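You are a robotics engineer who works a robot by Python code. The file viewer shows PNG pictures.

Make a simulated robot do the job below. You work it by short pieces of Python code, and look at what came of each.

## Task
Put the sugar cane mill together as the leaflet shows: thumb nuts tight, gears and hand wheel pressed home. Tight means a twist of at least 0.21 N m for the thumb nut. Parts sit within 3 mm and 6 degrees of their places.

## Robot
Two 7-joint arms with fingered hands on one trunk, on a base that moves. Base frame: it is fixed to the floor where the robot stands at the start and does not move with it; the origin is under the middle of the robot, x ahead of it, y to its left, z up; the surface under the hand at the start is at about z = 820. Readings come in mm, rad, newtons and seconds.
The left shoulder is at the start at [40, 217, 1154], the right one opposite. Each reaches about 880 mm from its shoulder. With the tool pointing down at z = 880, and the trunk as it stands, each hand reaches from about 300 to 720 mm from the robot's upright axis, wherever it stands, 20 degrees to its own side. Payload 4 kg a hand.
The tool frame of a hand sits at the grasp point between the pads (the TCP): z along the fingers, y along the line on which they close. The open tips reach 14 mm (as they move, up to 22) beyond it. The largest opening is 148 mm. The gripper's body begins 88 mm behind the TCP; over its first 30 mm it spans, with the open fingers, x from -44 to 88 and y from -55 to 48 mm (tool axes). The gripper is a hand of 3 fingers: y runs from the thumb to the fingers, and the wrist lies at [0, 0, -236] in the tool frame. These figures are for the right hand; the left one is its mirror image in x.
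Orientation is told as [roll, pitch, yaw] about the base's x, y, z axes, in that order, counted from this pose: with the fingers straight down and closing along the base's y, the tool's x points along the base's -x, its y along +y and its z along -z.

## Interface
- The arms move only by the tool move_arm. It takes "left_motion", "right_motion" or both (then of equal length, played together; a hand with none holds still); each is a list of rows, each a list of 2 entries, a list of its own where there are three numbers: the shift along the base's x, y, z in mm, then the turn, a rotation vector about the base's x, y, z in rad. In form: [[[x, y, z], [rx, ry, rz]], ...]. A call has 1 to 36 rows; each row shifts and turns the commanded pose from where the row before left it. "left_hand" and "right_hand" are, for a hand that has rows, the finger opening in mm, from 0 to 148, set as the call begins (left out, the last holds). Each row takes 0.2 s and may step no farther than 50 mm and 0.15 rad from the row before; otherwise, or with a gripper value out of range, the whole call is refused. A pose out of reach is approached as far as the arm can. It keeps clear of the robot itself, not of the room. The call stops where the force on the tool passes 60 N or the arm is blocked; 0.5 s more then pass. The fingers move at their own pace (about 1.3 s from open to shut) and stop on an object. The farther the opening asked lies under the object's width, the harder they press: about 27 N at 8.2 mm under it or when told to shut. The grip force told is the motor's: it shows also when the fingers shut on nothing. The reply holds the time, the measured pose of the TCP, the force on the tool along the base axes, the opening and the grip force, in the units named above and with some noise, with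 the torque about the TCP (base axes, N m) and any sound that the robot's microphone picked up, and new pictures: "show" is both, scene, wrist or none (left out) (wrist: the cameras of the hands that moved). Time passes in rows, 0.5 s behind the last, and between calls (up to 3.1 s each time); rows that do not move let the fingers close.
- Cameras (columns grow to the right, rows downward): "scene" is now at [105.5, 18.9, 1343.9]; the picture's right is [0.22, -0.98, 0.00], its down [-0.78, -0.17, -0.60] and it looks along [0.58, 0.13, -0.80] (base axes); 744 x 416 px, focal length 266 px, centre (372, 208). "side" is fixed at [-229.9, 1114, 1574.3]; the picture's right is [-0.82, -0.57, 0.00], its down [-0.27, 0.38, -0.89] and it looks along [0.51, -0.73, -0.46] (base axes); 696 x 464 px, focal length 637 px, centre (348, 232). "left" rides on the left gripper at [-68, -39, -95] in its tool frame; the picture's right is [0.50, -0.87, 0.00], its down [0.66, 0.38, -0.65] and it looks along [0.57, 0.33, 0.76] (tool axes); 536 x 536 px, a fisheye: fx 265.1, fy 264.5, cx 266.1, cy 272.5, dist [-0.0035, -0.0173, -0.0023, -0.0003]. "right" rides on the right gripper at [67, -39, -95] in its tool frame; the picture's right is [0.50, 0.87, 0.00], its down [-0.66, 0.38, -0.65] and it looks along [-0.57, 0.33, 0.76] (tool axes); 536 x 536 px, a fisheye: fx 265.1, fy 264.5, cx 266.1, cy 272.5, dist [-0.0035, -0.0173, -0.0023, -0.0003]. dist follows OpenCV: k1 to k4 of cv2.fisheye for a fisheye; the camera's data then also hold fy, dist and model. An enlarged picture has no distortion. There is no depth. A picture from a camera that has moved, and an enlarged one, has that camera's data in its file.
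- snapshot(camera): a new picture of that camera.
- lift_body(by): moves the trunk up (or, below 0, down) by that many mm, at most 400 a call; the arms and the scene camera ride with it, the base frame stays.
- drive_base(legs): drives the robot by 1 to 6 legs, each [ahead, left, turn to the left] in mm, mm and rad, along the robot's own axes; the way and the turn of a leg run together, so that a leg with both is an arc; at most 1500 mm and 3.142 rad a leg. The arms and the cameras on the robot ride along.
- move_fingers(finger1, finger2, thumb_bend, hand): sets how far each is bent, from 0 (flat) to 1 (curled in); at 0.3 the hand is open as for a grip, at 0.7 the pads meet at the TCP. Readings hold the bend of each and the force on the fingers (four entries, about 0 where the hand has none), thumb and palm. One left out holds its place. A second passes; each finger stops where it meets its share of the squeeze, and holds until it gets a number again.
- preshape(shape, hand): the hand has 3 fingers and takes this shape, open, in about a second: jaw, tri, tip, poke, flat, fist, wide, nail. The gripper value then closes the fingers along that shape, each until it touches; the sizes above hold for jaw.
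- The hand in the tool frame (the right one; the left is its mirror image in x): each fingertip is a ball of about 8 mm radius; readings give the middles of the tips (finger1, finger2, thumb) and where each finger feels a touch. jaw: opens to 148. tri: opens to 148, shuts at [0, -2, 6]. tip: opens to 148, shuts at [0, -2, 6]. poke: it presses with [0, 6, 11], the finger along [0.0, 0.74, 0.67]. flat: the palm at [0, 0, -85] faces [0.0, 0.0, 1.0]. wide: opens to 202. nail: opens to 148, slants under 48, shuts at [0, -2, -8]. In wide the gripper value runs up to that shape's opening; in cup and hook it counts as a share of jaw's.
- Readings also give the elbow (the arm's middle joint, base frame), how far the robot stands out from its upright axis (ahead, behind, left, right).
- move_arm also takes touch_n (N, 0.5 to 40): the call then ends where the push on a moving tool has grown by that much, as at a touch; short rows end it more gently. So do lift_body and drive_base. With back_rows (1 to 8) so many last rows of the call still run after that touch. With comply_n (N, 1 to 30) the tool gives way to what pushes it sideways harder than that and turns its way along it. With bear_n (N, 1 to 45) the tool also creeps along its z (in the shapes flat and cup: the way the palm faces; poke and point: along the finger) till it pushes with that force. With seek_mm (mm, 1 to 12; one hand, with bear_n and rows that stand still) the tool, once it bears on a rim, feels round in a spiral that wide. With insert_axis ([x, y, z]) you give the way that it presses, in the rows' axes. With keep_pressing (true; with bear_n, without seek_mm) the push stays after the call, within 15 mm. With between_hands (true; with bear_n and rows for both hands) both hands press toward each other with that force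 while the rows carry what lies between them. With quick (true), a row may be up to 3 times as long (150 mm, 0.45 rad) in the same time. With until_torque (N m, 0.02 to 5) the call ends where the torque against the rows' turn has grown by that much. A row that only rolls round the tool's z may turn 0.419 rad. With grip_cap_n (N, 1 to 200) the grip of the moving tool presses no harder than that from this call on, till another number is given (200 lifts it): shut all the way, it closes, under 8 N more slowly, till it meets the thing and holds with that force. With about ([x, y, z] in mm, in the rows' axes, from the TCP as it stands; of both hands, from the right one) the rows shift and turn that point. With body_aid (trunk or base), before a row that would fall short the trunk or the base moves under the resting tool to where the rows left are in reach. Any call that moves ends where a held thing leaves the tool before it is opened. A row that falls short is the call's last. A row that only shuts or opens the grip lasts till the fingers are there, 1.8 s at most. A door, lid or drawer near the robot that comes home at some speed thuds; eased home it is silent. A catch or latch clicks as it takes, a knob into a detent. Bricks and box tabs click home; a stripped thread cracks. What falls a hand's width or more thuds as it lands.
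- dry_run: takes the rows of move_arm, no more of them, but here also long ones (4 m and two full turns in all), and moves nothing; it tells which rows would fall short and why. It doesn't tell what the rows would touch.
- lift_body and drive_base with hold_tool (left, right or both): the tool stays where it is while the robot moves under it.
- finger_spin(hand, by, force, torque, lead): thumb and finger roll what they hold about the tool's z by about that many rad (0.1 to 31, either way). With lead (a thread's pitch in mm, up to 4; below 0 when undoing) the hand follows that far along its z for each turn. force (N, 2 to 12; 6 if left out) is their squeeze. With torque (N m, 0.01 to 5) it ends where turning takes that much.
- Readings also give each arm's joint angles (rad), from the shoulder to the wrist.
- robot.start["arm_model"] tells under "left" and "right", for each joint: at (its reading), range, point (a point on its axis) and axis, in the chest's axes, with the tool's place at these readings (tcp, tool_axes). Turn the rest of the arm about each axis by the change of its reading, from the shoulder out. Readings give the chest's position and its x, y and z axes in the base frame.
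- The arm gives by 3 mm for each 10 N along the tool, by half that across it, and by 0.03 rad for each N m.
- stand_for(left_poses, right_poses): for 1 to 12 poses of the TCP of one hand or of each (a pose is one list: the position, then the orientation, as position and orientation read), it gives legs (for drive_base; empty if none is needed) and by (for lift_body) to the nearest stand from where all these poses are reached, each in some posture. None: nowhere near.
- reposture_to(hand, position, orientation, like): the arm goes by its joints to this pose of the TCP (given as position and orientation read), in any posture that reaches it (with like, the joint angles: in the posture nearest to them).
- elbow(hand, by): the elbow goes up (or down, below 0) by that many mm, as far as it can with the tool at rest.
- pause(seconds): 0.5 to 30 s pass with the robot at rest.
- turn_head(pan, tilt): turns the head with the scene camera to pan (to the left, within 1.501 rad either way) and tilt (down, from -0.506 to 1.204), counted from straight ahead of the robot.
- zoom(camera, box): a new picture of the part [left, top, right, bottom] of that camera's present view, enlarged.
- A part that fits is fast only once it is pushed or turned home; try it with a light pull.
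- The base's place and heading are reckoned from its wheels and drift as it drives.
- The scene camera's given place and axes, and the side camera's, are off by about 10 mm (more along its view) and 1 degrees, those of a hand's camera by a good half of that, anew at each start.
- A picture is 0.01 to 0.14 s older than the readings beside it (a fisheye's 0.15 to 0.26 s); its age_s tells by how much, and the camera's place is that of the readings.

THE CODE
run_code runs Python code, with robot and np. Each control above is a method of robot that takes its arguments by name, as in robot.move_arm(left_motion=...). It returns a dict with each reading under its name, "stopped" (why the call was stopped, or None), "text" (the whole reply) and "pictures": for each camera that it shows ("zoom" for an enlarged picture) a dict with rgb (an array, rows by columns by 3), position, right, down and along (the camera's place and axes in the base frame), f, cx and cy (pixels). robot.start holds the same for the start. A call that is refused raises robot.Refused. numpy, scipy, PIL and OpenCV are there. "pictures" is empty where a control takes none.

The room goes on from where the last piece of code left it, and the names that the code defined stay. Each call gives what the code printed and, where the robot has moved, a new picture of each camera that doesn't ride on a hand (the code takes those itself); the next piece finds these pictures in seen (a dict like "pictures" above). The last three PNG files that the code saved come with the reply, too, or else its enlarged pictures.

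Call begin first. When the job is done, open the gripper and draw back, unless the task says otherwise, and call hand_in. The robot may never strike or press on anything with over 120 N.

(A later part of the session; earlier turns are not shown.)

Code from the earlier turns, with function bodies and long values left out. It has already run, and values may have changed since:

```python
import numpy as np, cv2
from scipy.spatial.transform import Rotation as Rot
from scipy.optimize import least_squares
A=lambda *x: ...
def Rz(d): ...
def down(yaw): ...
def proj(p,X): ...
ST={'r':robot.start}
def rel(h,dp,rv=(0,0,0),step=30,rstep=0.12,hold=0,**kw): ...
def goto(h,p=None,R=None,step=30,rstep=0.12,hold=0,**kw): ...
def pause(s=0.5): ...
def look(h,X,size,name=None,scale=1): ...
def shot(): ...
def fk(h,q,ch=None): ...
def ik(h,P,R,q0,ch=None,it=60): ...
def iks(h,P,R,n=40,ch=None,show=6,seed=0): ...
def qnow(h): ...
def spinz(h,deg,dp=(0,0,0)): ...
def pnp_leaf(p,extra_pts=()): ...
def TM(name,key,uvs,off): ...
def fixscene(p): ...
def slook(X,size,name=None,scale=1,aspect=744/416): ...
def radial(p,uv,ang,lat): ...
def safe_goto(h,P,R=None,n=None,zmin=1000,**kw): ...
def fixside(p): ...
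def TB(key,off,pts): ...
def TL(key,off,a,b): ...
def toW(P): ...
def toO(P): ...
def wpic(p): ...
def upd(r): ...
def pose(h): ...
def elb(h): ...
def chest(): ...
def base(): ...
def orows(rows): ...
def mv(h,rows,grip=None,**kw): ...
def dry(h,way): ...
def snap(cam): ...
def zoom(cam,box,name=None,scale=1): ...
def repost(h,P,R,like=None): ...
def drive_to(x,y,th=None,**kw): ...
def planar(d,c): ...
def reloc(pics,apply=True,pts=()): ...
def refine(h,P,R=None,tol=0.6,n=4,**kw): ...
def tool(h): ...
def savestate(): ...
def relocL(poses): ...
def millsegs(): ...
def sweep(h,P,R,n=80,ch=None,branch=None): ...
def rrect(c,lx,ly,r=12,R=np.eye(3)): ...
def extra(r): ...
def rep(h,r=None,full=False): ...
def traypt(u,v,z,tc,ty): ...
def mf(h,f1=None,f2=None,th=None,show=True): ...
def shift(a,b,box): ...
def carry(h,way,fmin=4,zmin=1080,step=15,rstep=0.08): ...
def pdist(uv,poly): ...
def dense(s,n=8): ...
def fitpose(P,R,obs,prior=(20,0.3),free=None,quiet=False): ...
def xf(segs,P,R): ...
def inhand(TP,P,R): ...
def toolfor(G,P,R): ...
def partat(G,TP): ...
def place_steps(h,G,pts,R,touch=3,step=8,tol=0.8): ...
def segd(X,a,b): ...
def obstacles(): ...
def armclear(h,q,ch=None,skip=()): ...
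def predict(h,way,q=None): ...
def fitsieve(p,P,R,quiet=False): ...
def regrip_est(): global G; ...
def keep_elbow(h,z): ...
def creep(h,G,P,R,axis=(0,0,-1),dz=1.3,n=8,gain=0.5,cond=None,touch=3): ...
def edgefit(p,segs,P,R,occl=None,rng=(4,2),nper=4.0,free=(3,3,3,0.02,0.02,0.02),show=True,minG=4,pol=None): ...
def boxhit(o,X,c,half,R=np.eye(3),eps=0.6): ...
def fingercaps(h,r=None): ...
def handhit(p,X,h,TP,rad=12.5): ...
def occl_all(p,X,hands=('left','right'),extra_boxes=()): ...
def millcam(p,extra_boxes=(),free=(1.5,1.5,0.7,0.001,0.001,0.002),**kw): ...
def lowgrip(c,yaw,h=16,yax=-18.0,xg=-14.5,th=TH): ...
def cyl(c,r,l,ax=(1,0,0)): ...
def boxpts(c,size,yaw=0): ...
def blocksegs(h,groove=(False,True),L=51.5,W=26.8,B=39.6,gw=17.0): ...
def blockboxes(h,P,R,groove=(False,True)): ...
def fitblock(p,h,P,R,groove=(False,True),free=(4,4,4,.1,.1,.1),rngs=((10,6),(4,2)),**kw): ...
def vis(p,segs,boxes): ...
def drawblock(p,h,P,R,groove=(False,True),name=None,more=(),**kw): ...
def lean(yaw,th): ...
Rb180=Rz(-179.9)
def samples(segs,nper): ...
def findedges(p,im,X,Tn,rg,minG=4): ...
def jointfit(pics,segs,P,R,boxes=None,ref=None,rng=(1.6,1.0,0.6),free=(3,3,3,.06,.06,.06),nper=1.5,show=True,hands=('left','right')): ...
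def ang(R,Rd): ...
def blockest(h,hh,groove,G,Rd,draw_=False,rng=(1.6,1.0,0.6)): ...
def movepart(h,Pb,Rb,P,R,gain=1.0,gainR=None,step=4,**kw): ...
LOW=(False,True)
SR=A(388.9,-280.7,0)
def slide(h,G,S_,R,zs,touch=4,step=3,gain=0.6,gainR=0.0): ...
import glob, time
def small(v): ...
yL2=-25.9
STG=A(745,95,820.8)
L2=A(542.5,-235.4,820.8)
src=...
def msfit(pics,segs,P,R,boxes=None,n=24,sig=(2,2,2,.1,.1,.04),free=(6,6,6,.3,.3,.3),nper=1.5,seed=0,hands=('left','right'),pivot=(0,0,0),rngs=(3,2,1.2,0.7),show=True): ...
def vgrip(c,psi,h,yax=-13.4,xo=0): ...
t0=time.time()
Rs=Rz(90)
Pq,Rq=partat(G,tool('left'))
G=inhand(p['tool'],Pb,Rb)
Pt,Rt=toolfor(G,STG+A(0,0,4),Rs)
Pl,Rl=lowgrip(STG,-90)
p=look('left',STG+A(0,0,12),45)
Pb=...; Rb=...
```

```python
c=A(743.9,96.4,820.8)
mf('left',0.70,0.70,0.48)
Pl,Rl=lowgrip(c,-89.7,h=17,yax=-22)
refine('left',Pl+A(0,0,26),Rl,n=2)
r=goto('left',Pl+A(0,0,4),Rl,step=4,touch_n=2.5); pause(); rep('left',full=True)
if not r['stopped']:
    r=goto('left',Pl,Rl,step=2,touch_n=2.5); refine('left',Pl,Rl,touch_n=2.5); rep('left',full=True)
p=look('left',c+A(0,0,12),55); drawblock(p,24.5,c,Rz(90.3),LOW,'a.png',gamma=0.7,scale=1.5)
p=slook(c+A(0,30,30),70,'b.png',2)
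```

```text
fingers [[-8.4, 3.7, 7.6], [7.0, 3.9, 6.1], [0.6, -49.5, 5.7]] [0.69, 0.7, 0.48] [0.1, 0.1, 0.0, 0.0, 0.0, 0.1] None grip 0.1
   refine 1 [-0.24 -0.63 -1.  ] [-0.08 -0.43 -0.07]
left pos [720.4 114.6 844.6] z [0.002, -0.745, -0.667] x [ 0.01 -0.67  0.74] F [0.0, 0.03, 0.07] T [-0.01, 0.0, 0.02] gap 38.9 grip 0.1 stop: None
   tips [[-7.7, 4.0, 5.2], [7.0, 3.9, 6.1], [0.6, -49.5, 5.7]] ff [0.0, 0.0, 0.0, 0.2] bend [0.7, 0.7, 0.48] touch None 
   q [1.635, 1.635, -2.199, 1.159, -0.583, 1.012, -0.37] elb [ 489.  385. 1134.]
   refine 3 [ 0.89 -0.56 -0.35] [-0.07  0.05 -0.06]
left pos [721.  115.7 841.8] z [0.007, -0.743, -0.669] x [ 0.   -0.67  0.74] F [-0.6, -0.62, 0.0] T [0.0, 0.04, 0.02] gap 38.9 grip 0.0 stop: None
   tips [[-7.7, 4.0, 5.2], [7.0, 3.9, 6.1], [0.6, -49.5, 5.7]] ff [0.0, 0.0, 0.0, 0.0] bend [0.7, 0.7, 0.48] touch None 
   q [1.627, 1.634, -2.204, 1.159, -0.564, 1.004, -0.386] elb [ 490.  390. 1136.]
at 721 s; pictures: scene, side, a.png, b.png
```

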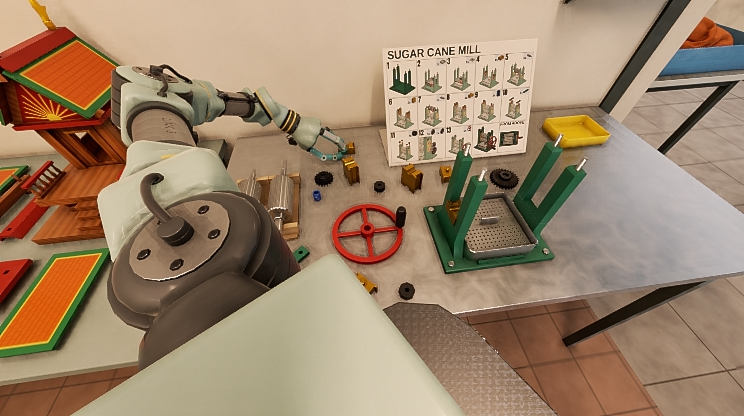

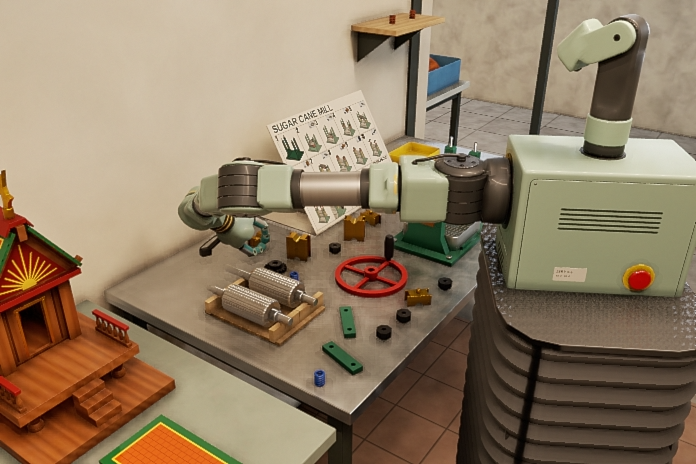

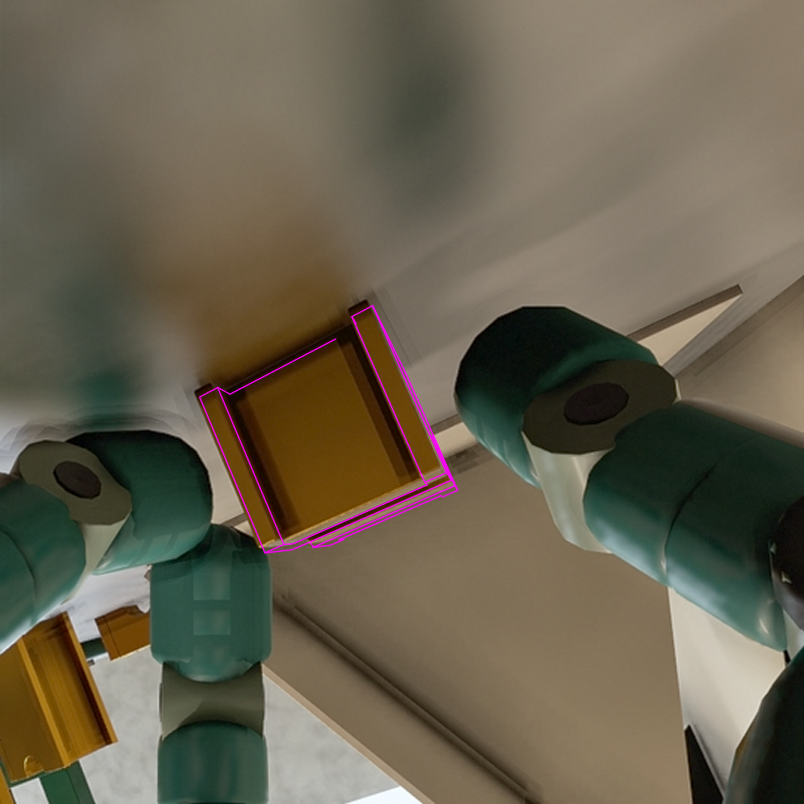

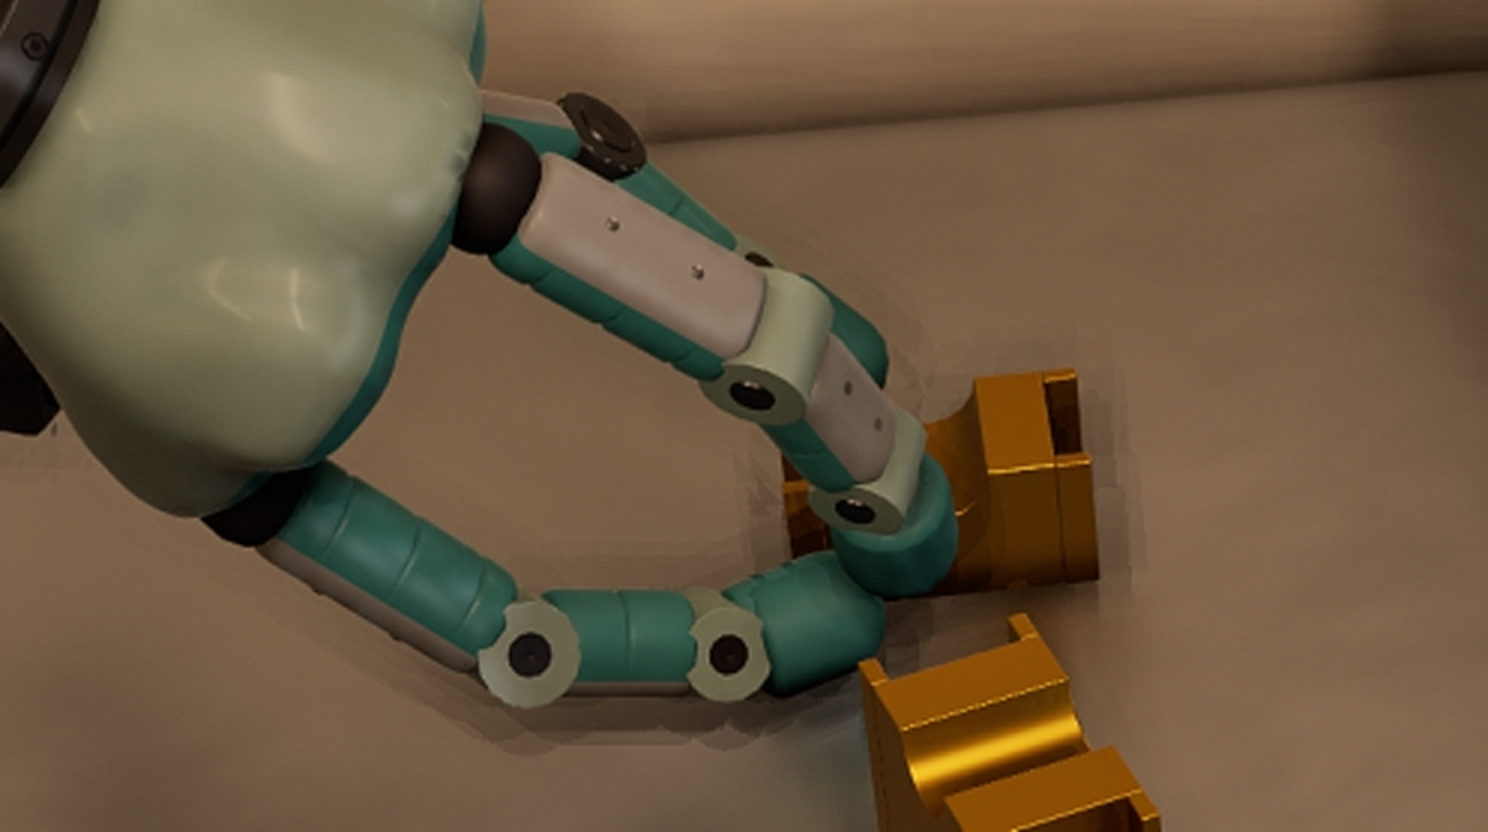

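```python
r=rel('left',(5.0,-1,-2.0),step=1.5,touch_n=2.5); pause(); rep('left',full=True)
mf('left',th=0.56); mf('left',th=0.70); pause(); rep('left',full=True)
r=rel('left',(0,0,14),step=3); pause(1); rep('left',full=True)
r=rel('left',(0,0,30),step=8); pause(1); rep('left',full=True)
Gl=(A(-6.4,-15.56,28.81),Rot.from_matrix(np.array([[-0.56,0,0.83],[0,1,0],[-0.822,-0.113,-0.558]])@Rb180).as_matrix())
Pq,Rq=partat(Gl,tool('left')); print(Pq,ang(Rq,Rz(-90)))
pics=[look('left',Pq+A(0,0,12),45),slook(Pq+A(0,0,12),45)]
Pb,Rb=msfit(pics[:1],blocksegs(24.5,LOW),Pq,Rq,boxes=lambda P,R:blockboxes(24.5,P,R,LOW),pivot=(0,0,14),n=24)
G=inhand(pics[0]['tool'],Pb,Rb); print(Pb,ang(Rb,Rz(-90)),G[0])
drawblock(pics[0],24.5,Pb,Rb,LOW,'a.png',gamma=0.7,scale=1.5);drawblock(pics[1],24.5,Pb,Rb,LOW,'b.png',gamma=0.7,scale=1.5);
```

```text
left pos [726.9 114.4 838.8] z [0.004, -0.742, -0.67] x [ 0.   -0.67  0.74] F [-0.27, 0.56, 0.0] T [0.01, 0.0, -0.03] gap 38.5 grip 0.1 stop: None
   tips [[-7.7, 4.0, 5.2], [7.0, 3.9, 6.1], [0.6, -49.5, 5.7]] ff [0.0, 0.1, 0.0, 0.1] bend [0.69, 0.7, 0.48] touch None 
   q [1.616, 1.607, -2.222, 1.117, -0.524, 1.021, -0.422] elb [ 495.  377. 1136.]
  fingers [[-6.4, 4.9, 6.4], [6.7, 4.9, 6.0], [0.3, -34.3, 4.8]] [0.69, 0.69, 0.55] [5.1, 4.7, 0.0, 0.0, 7.8, 0.2] [[-6.4, 1.1, 5.9], [5.8, 0.4, 6.1], [0.3, -28.0, 5.7]] grip 9.4
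  fingers [[-6.8, 3.6, 6.1], [7.0, 4.0, 5.6], [-0.2, -34.6, 10.7]] [0.7, 0.7, 0.61] [6.2, 6.6, 0.0, 0.0, 10.2, 0.1] [[-6.7, -1.5, 6.7], [6.8, -1.2, 7.1], [-0.6, -29.5, 9.7]] grip 11.9
left pos [726.3 113.9 840.7] z [0.007, -0.743, -0.669] x [ 0.   -0.67  0.74] F [-0.86, 0.76, 2.55] T [0.02, -0.08, -0.03] gap 23.7 grip 12.0 stop: None
   tips [[-7.9, 1.4, 5.9], [6.9, 2.4, 5.7], [0.3, -35.4, 11.2]] ff [6.2, 6.9, 10.7, 0.1] bend [0.7, 0.7, 0.61] touch [[-6.9, -3.2, 7.2], [6.5, -1.9, 7.7], [0.3, -30.5, 9.3]] 
   q [1.618, 1.609, -2.22, 1.119, -0.525, 1.021, -0.422] elb [ 495.  382. 1136.]
left pos [728.3 115.  852.8] z [0.002, -0.742, -0.67] x [ 0.   -0.67  0.74] F [0.0, -0.19, -2.2] T [0.01, 0.02, 0.0] gap 23.9 grip 11.2 stop: None
   tips [[-7.9, 1.4, 5.9], [6.9, 2.1, 5.6], [-0.2, -35.8, 11.2]] ff [6.1, 5.5, 10.9, 0.0] bend [0.7, 0.7, 0.61] touch [[-7.3, -2.9, 7.7], [6.4, -2.7, 7.2], [-1.1, -31.7, 9.7]] 
   q [1.634, 1.634, -2.164, 1.138, -0.625, 1.044, -0.354] elb [ 492.  387. 1136.]
left pos [727.4 112.5 883.3] z [0.004, -0.742, -0.67] x [ 0.   -0.67  0.74] F [0.02, 0.05, -2.1] T [0.05, 0.01, -0.03] gap 23.9 grip 11.4 stop: None
   tips [[-7.9, 1.4, 5.9], [6.9, 2.1, 5.6], [-0.2, -35.8, 11.2]] ff [6.0, 5.6, 10.9, 0.1] bend [0.7, 0.7, 0.61] touch [[-6.1, -2.9, 8.1], [5.4, -2.8, 6.8], [-0.1, -30.6, 10.0]] 
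   q [1.646, 1.676, -2.037, 1.18, -0.805, 1.098, -0.229] elb [ 482.  394. 1139.]
[742.95  96.37 859.18] [ 8.05  2.03 -2.13]
  msfit [np.float64(0.83), np.float64(0.83), np.float64(0.83), np.float64(0.82), np.float64(0.82)] d [ 1.36 -1.15  1.38] [-3.43  0.94  0.14]
[744.09  94.38 860.48] [ 4.59  2.92 -2.11] [ -4.1  -16.68  29.41]
at 730 s; pictures: scene, side, a.png, b.png
```

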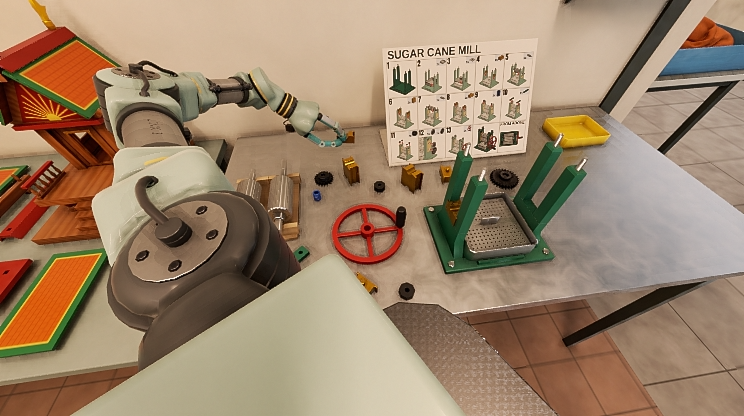

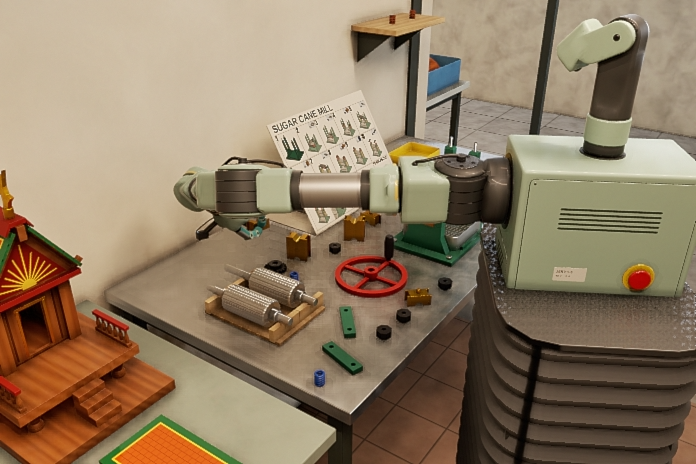

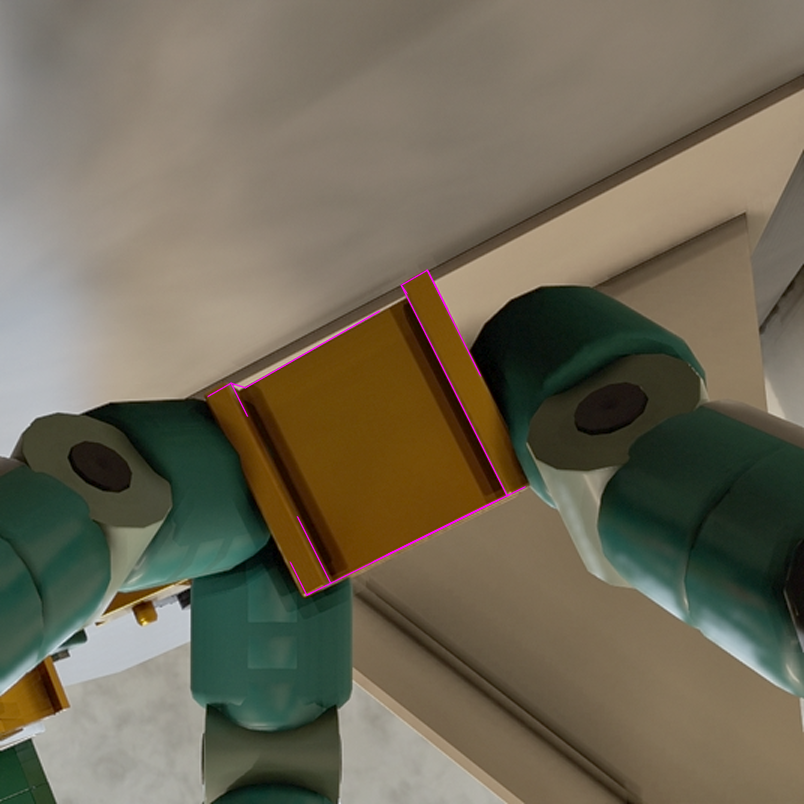

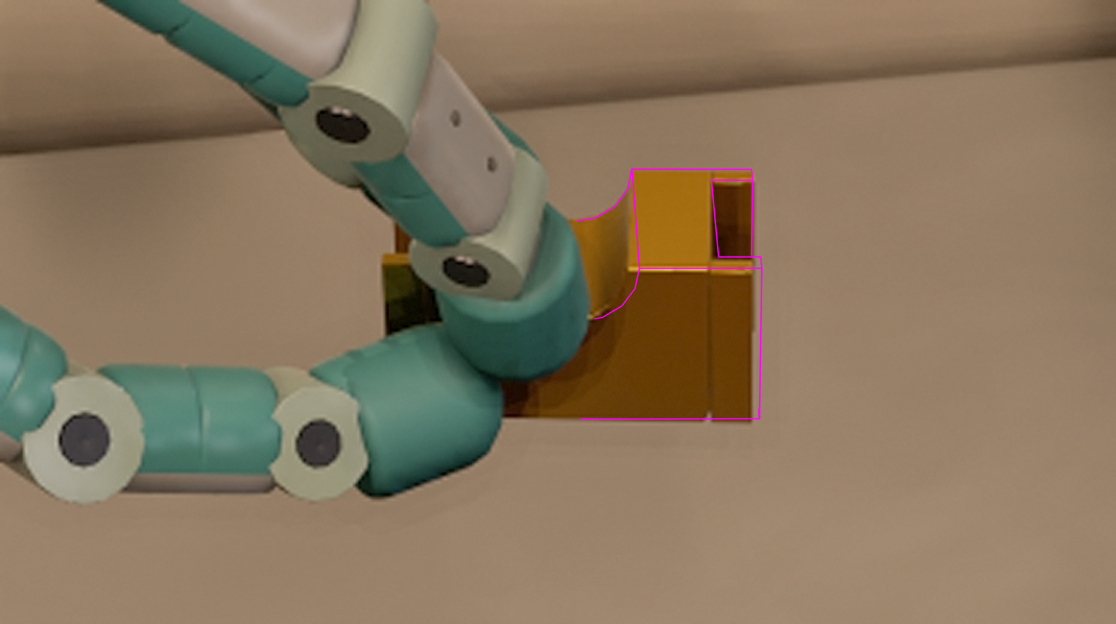

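```python
mf('left',th=0.74); pause(1); rep('left')
def refit(h,G,segs,boxes,pivot,size=45,n=12,sig=(1,1,1,.04,.04,.04),scene=False):
    Pq,Rq=partat(G,tool(h)); c=Pq+Rq@A(pivot)
    pics=[look(h,c,size)]+([slook(c,size)] if scene else [])
    Pb,Rb=msfit(pics,segs,Pq,Rq,boxes=boxes,pivot=pivot,n=n,sig=sig)
    return Pb,Rb,inhand(pics[0]['tool'],Pb,Rb),pics
bl=lambda P,R:blockboxes(24.5,P,R,LOW)
Pb,Rb,G,pics=refit('left',G,blocksegs(24.5,LOW),bl,(0,0,14)); print(Pb,ang(Rb,Rz(-90)),G[0])
rel('left',(0,0,110),step=15); rep('left')
P1,R1=toolfor(G,A(600,20,1060),Rz(-120)); P2,R2=toolfor(G,A(480,-130,1100),Rz(-155)); P3,R3=toolfor(G,SR+A(0,0,1085),Rb180)
predict('left',[(P1,R1),(P2,R2),(P3,R3),(P3-A(0,0,185),R3)])
dry('left',[(P1,R1),(P2,R2),(P3,R3),(P3-A(0,0,185),R3)])
for P_,R_ in[(P1,R1),(P2,R2),(P3,R3)]:
    r=goto('left',P_,R_,step=15,rstep=0.07); rep('left'); print(elb('left'),armclear('left',qnow('left')))
    if r['stopped'] or ST['r']['left_grip_force']<5: break
pause()
Pb,Rb,G2,pics=refit('left',G,blocksegs(24.5,LOW),bl,(0,0,14),scene=True); print(Pb,ang(Rb,Rb180),G2[0])
drawblock(pics[0],24.5,Pb,Rb,LOW,'a.png',gamma=0.7,scale=1.5);drawblock(pics[1],24.5,Pb,Rb,LOW,'b.png',gamma=0.7,scale=1.5);
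```

```text
fingers [[-5.1, 9.0, 6.8], [8.9, 8.3, 7.9], [0.1, -26.8, 10.4]] [0.69, 0.67, 0.64] [9.9, 9.3, 0.1, 0.0, 17.9, 0.0] [[-4.4, 4.3, 7.4], [8.2, 2.7, 8.3], [0.2, -24.1, 11.2]] grip 18.7
left pos [727.4 112.6 883.3] z [0.006, -0.742, -0.67] x [ 0.   -0.67  0.74] F [0.21, -0.02, -2.01] T [0.05, 0.04, 0.01] gap 22.9 grip 18.8 stop: None
  msfit [np.float64(0.59), np.float64(0.59), np.float64(0.58), np.float64(0.58), np.float64(0.58)] d [-2.27 -1.67 -0.19] [ 0.28  2.72 -1.41]
[741.22  92.88 860.35] [ 4.86  5.55 -3.57] [ -3.15 -13.77  30.66]
left pos [727.  115.5 994.7] z [0.005, -0.741, -0.671] x [ 0.   -0.67  0.74] F [0.1, -0.1, -1.4] T [0.02, 0.01, -0.02] gap 22.9 grip 18.6 stop: None
   -> [ 596.   47. 1080.] q [ 1.7   1.73 -1.45  1.58 -1.27  1.59 -0.06] elb [ 475.  414. 1152.] err 0.000 (107, 'cam', 'wall')
   -> [ 492. -105. 1120.] q [ 1.73  1.21 -1.44  1.4  -1.28  1.88 -0.34] elb [ 536.  240. 1181.] err 0.000 (125, 'cam', 'leaf')
   -> [ 410. -263. 1105.] q [ 1.74  0.56 -1.6   0.75 -1.4   2.27 -0.94] elb [ 478.   14. 1205.] err 0.001 (108, 'cam', 'mill')
   -> [ 410. -263.  920.] q [ 1.42  0.56 -1.57  0.75 -1.35  1.99 -1.01] elb [ 479.   14. 1103.] err 0.000 (37, 'palm', 'mill')
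dry: every row is in reach
left pos [ 595.9   45.6 1079.9] z [-0.302, -0.743, -0.597] x [-0.34 -0.5   0.8 ] F [0.3, 0.1, -2.0] T [0.06, 0.02, 0.0] gap 23.0 grip 18.9 stop: None
[ 472.79  413.71 1155.7 ] [(157, 'upper', 'house'), (160, 'wrist', 'wall'), (162, 'fore', 'wall')]
left pos [ 491.9 -105.3 1120.4] z [-0.67, -0.441, -0.597] x [-0.56 -0.23  0.8 ] F [0.8, 0.2, -1.7] T [0.02, -0.02, -0.01] gap 23.0 grip 18.7 stop: None
[ 537.95  245.21 1174.8 ] [(162, 'cam', 'leaf'), (173, 'palm', 'mill'), (178, 'wrist', 'wall')]
left pos [ 410.8 -261.5 1102.4] z [-0.788, -0.117, -0.605] x [-0.61  0.03  0.79] F [-0.5, -0.4, -2.1] T [0.05, -0.03, -0.01] gap 22.8 grip 18.2 stop: None
[ 486.66   27.03 1198.5 ] [(107, 'cam', 'mill'), (110, 'palm', 'mill'), (139, 'fore', 'mill')]
  msfit [np.float64(0.7), np.float64(0.49), np.float64(0.49), np.float64(0.49), np.float64(0.49)] d [ 0.36  5.09 -1.04] [-0.02 -4.63  2.52]
[ 391.94 -273.02 1081.45] [ 0.04 -4.96  2.56] [-4.7  -8.7  29.49]
at 745 s; pictures: scene, side, a.png, b.png
```

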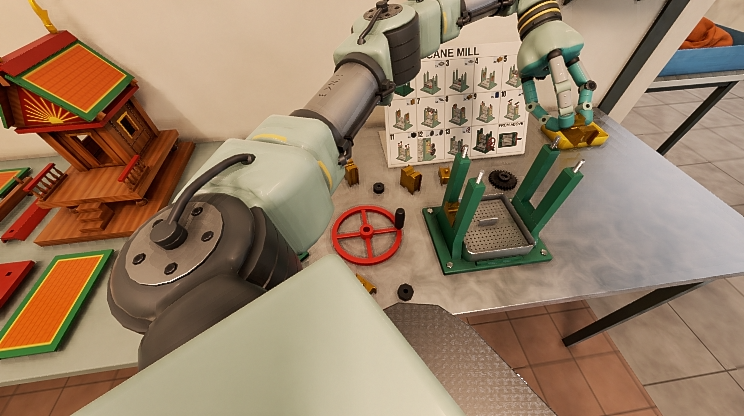

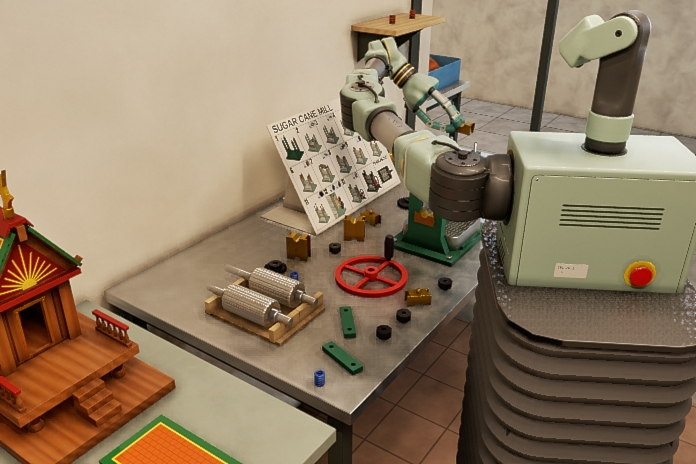

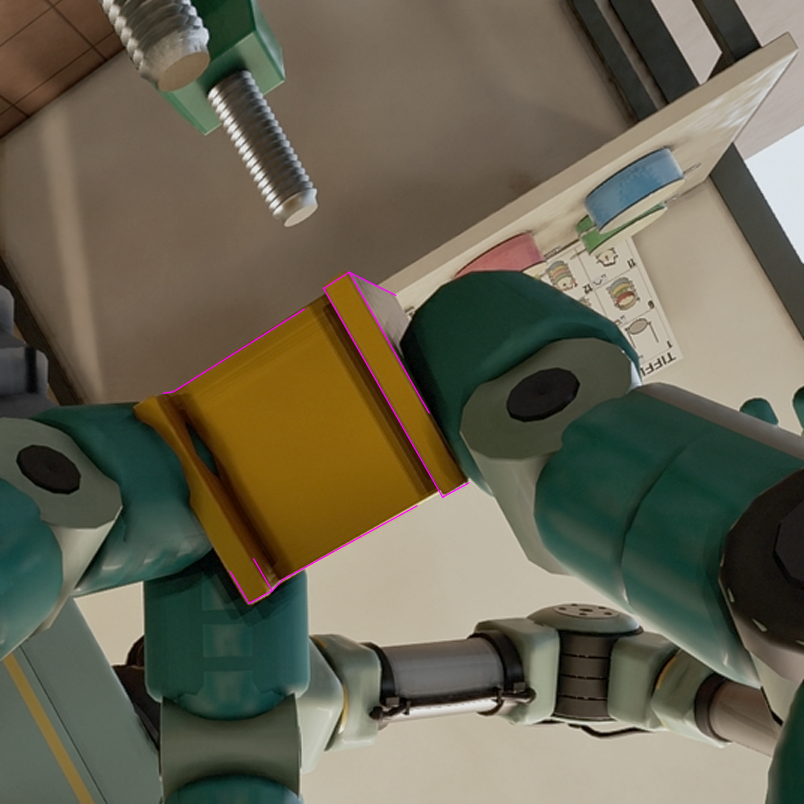

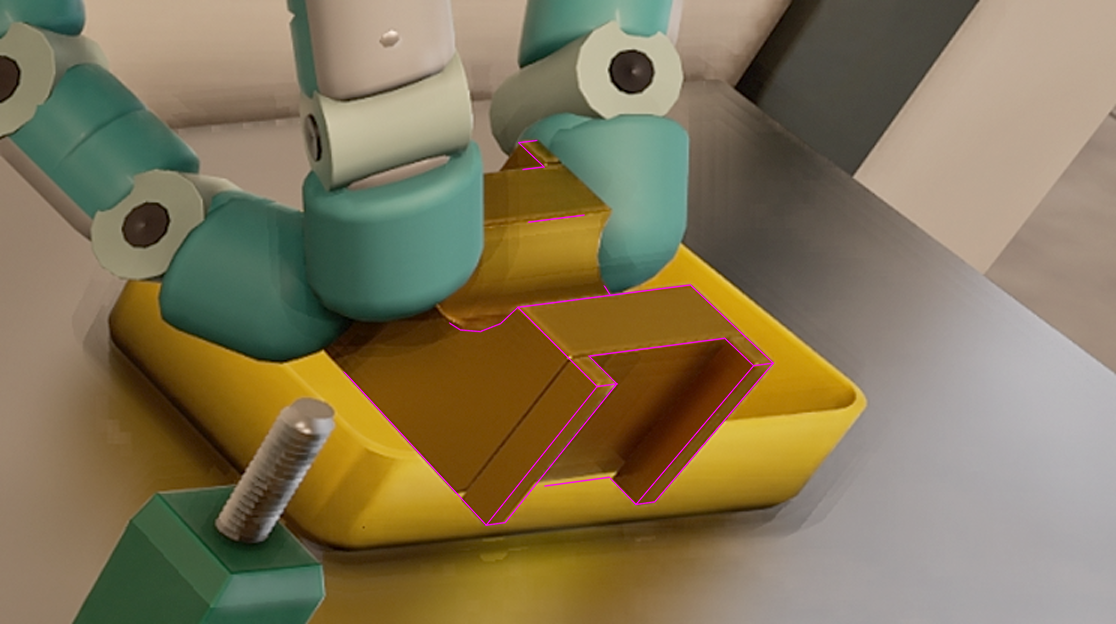

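```python
G=G2
Pt,Rt=toolfor(G,SR+A(0,0,1072),Rb180); goto('left',Pt,Rt,step=8,rstep=0.04); 
for i in range(2):
    Pb,Rb,G,out=blockest('left',24.5,LOW,G,Rb180,False)
    movepart('left',Pb,Rb,SR+A(0,0,1066),Rb180,gain=0.8)
Pb,Rb,G,out=blockest('left',24.5,LOW,G,Rb180,True); print(G[0]); rep('left',full=True)
Pt,Rt=toolfor(G,SR+A(0,0,900),Rb180); predict('left',[(Pt,Rt)]); dry('left',[(Pt,Rt)]);
```

```text
joint [ 389.2  -280.07 1071.75] d [-0.45  0.78 -0.31] [ 0.36 -0.23 -0.15] cams {'left': [-0.8, 0.6, -0.1], 'scene': [0.3, -0.1, -0.7]} n [(108, 'P'), (18, 'M'), (103, 'P'), (451, 'M'), (193, 'P'), (76, 'M')]
  block [ 389.2  -280.07 1071.75] tilt [ 0.16 -0.4  -0.4 ]
  joint [ 388.75 -280.38 1067.62] d [-0.51  0.19 -0.08] [-0.01 -0.1  -0.07] cams {'left': [-0.4, 0.1, -0.0], 'scene': [0.3, -0.1, -0.7]} n [(111, 'P'), (23, 'M'), (110, 'P'), (472, 'M'), (189, 'P'), (84, 'M')]
  block [ 388.75 -280.38 1067.62] tilt [-0.06 -0.15  0.14]
  joint [ 389.53 -281.03 1065.97] d [-0.78  0.04 -0.16] [0.06 0.12 0.02] cams {'left': [-0.8, 0.0, -0.2], 'scene': [0.3, -0.1, -0.8]} n [(108, 'P'), (23, 'M'), (101, 'P'), (468, 'M'), (187, 'P'), (84, 'M')]
  block [ 389.53 -281.03 1065.97] tilt [-0.   -0.06  0.13]
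[-4.94 -8.57 29.44]
left pos [ 412.  -269.9 1084.9] z [-0.843, -0.089, -0.531] x [-0.54  0.06  0.84] F [0.02, 0.02, -2.48] T [0.0, -0.05, 0.02] gap 23.0 grip 19.0 stop: None
   tips [[-5.1, 9.0, 6.8], [8.9, 8.3, 7.9], [0.0, -29.5, 10.4]] ff [10.4, 9.4, 18.0, 0.0] bend [0.69, 0.67, 0.64] touch [[-3.6, 4.2, 7.0], [7.8, 3.4, 7.7], [0.0, -23.8, 10.9]] 
   q [1.658, 0.524, -1.55, 0.641, -1.471, 2.395, -1.1] elb [ 471.   -1. 1190.]
   -> [ 411. -269.  919.] q [ 1.39  0.44 -1.57  0.46 -1.47  2.27 -1.31] elb [ 451.  -25. 1095.] err 0.001 (27, 'fore', 'mill')
dry: every row is in reach
at 750 s; pictures: scene, side, a.png, b.png
```

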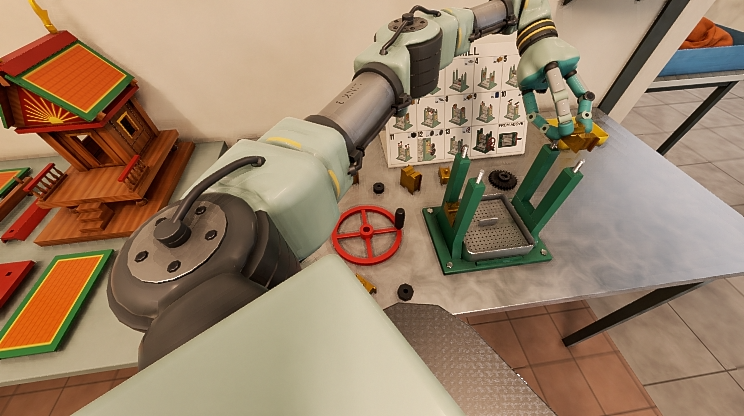

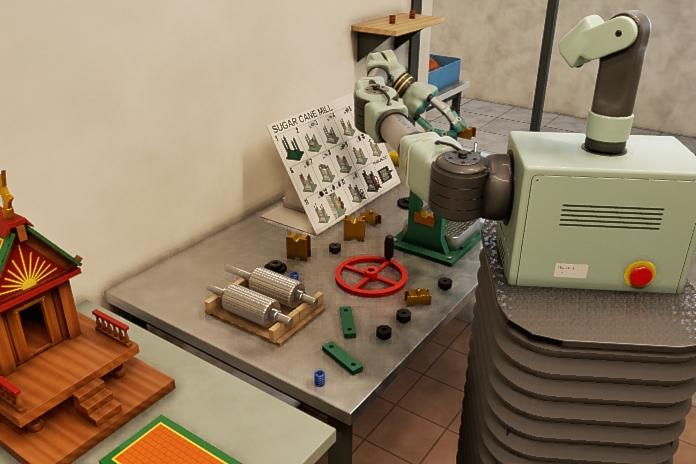

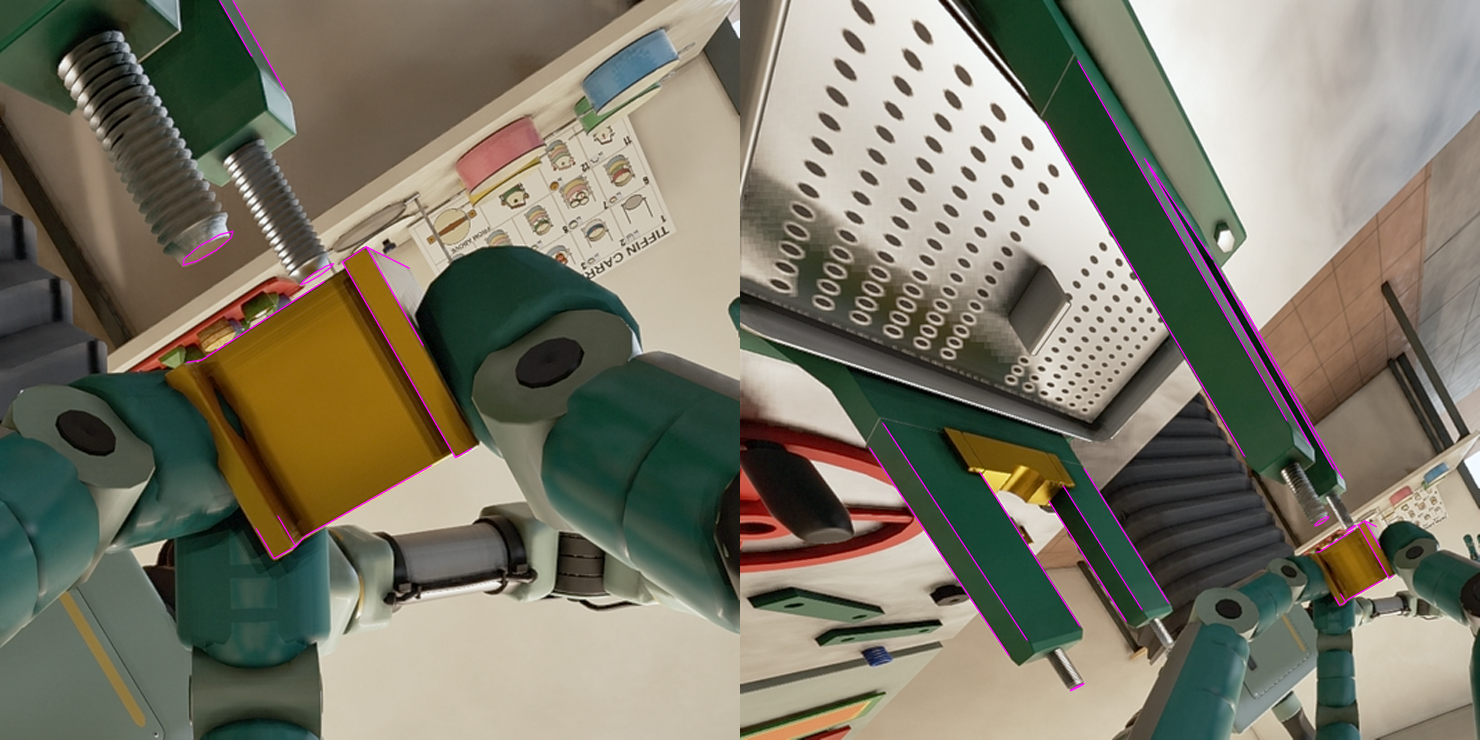

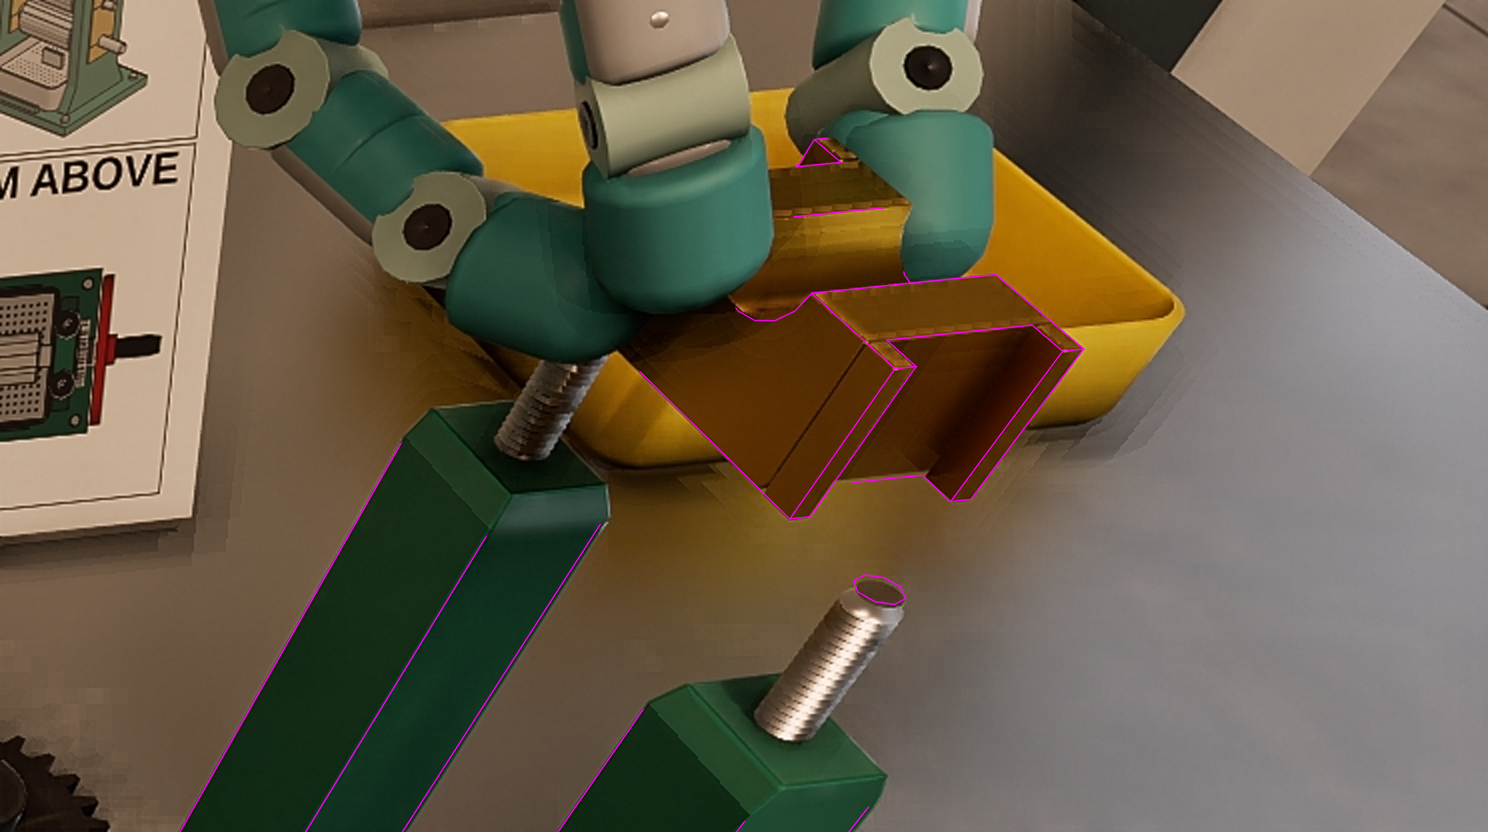

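```python
ok=slide('left',G,SR,Rb180,[1050,1039],step=4)
Pb,Rb,G,out=blockest('left',24.5,LOW,G,Rb180,False)
if ok:
    movepart('left',Pb,Rb,SR+A(0,0,1036),Rb180,gain=0.7)
    Pb,Rb,G,out=blockest('left',24.5,LOW,G,Rb180,False)
    ok=slide('left',G,SR,Rb180,[1031,1026,1018,1008,998],step=2.5,touch=4)
Pb,Rb,G2,out=blockest('left',24.5,LOW,G,Rb180,True); print(G[0],G2[0]); rep('left',full=True); print(armclear('left',qnow('left')))
```

```text
slide [ 387.58 -281.53 1050.25] F [-0.29, -0.01, -2.32] T [0.01, -0.04, 0.0] ff [10.4, 9.5, 18.0] elb 1176.0 
  slide [ 388.53 -280.77 1037.83] F [0.03, 0.07, -2.24] T [0.05, -0.05, -0.03] ff [10.5, 9.5, 18.0] elb 1167.0 
  joint [ 388.38 -279.94 1037.81] d [-0.04  0.86 -0.11] [ 0.16 -0.24  0.05] cams {'left': [-0.3, 0.8, -0.0], 'scene': [0.4, -0.1, -0.7]} n [(107, 'P'), (48, 'M'), (102, 'P'), (449, 'M'), (193, 'P'), (146, 'M')]
  block [ 388.38 -279.94 1037.81] tilt [ 0.13 -0.31  0.21]
  joint [ 388.34 -280.84 1036.09] d [-0.1   0.85  0.08] [ 0.01  0.04 -0.04] cams {'left': [0.1, 0.8, 0.0], 'scene': [0.4, -0.1, -0.7]} n [(111, 'P'), (53, 'M'), (109, 'P'), (434, 'M'), (197, 'P'), (150, 'M')]
  block [ 388.34 -280.84 1036.09] tilt [ 0.38  0.22 -0.37]
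  slide [ 388.94 -281.33 1030.35] F [-0.63, 0.84, -1.87] T [0.07, 0.0, 0.09] ff [9.3, 10.5, 16.9] elb 1166.0 
  slide [ 389.   -280.79 1029.53] F [-1.52, 2.95, 0.15] T [0.07, -0.03, 0.01] ff [12.4, 11.8, 19.2] elb 1164.0 
  slide [ 388.27 -280.36 1017.45] F [-1.25, 2.54, -0.34] T [0.03, -0.05, 0.04] ff [12.0, 11.6, 19.3] elb 1159.0 
  slide [ 388.12 -280.06 1006.27] F [-2.3, 1.14, -0.69] T [0.04, -0.04, 0.04] ff [11.4, 10.9, 19.7] elb 1149.0 
   >> stopped in row 4 (left hand): the force on the tool changed by as much as was asked; the commanded pose now lies on the row's line, as far along as the tool got
  slide [ 388.34 -279.97 1000.56] F [-2.52, 3.47, -4.29] T [0.1, -0.12, 0.05] ff [11.6, 11.9, 18.4] elb 1150.0 stopped in row 4 (left hand): the force on the tool changed by as much as was asked; the commanded pose now lies on the row's line, as far along as the tool got
  joint [ 387.38 -278.24 1002.16] d [-0.95  1.74  1.6 ] [ 0.05  0.19 -0.36] cams {'left': [0.1, 1.1, 1.0], 'scene': [0.3, 0.0, -0.4]} n [(32, 'P'), (82, 'M'), (41, 'P'), (203, 'M'), (124, 'P'), (161, 'M')]
  block [ 387.38 -278.24 1002.16] tilt [ 0.67  0.18 -0.63]
[-5.02 -8.52 29.45] [-4.01 -7.93 30.  ]
left pos [ 409.6 -268.9 1019.9] z [-0.846, -0.078, -0.527] x [-0.53  0.05  0.85] F [-2.97, 3.42, -4.39] T [0.06, -0.07, -0.02] gap 23.3 grip 21.0 stop: None
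   tips [[-6.3, 7.2, 7.2], [8.0, 7.3, 5.9], [-0.3, -29.6, 11.1]] ff [11.5, 11.9, 18.5, 0.0] bend [0.69, 0.69, 0.64] touch [[-5.4, 2.0, 8.0], [6.5, 1.0, 7.5], [0.4, -26.0, 11.2]] 
   q [1.543, 0.529, -1.536, 0.656, -1.454, 2.304, -1.119] elb [ 478.   -4. 1150.]
[(57, 'palm', 'mill'), (72, 'cam', 'mill'), (79, 'fore', 'mill')]
at 766 s; pictures: scene, side, a.png, b.png
```

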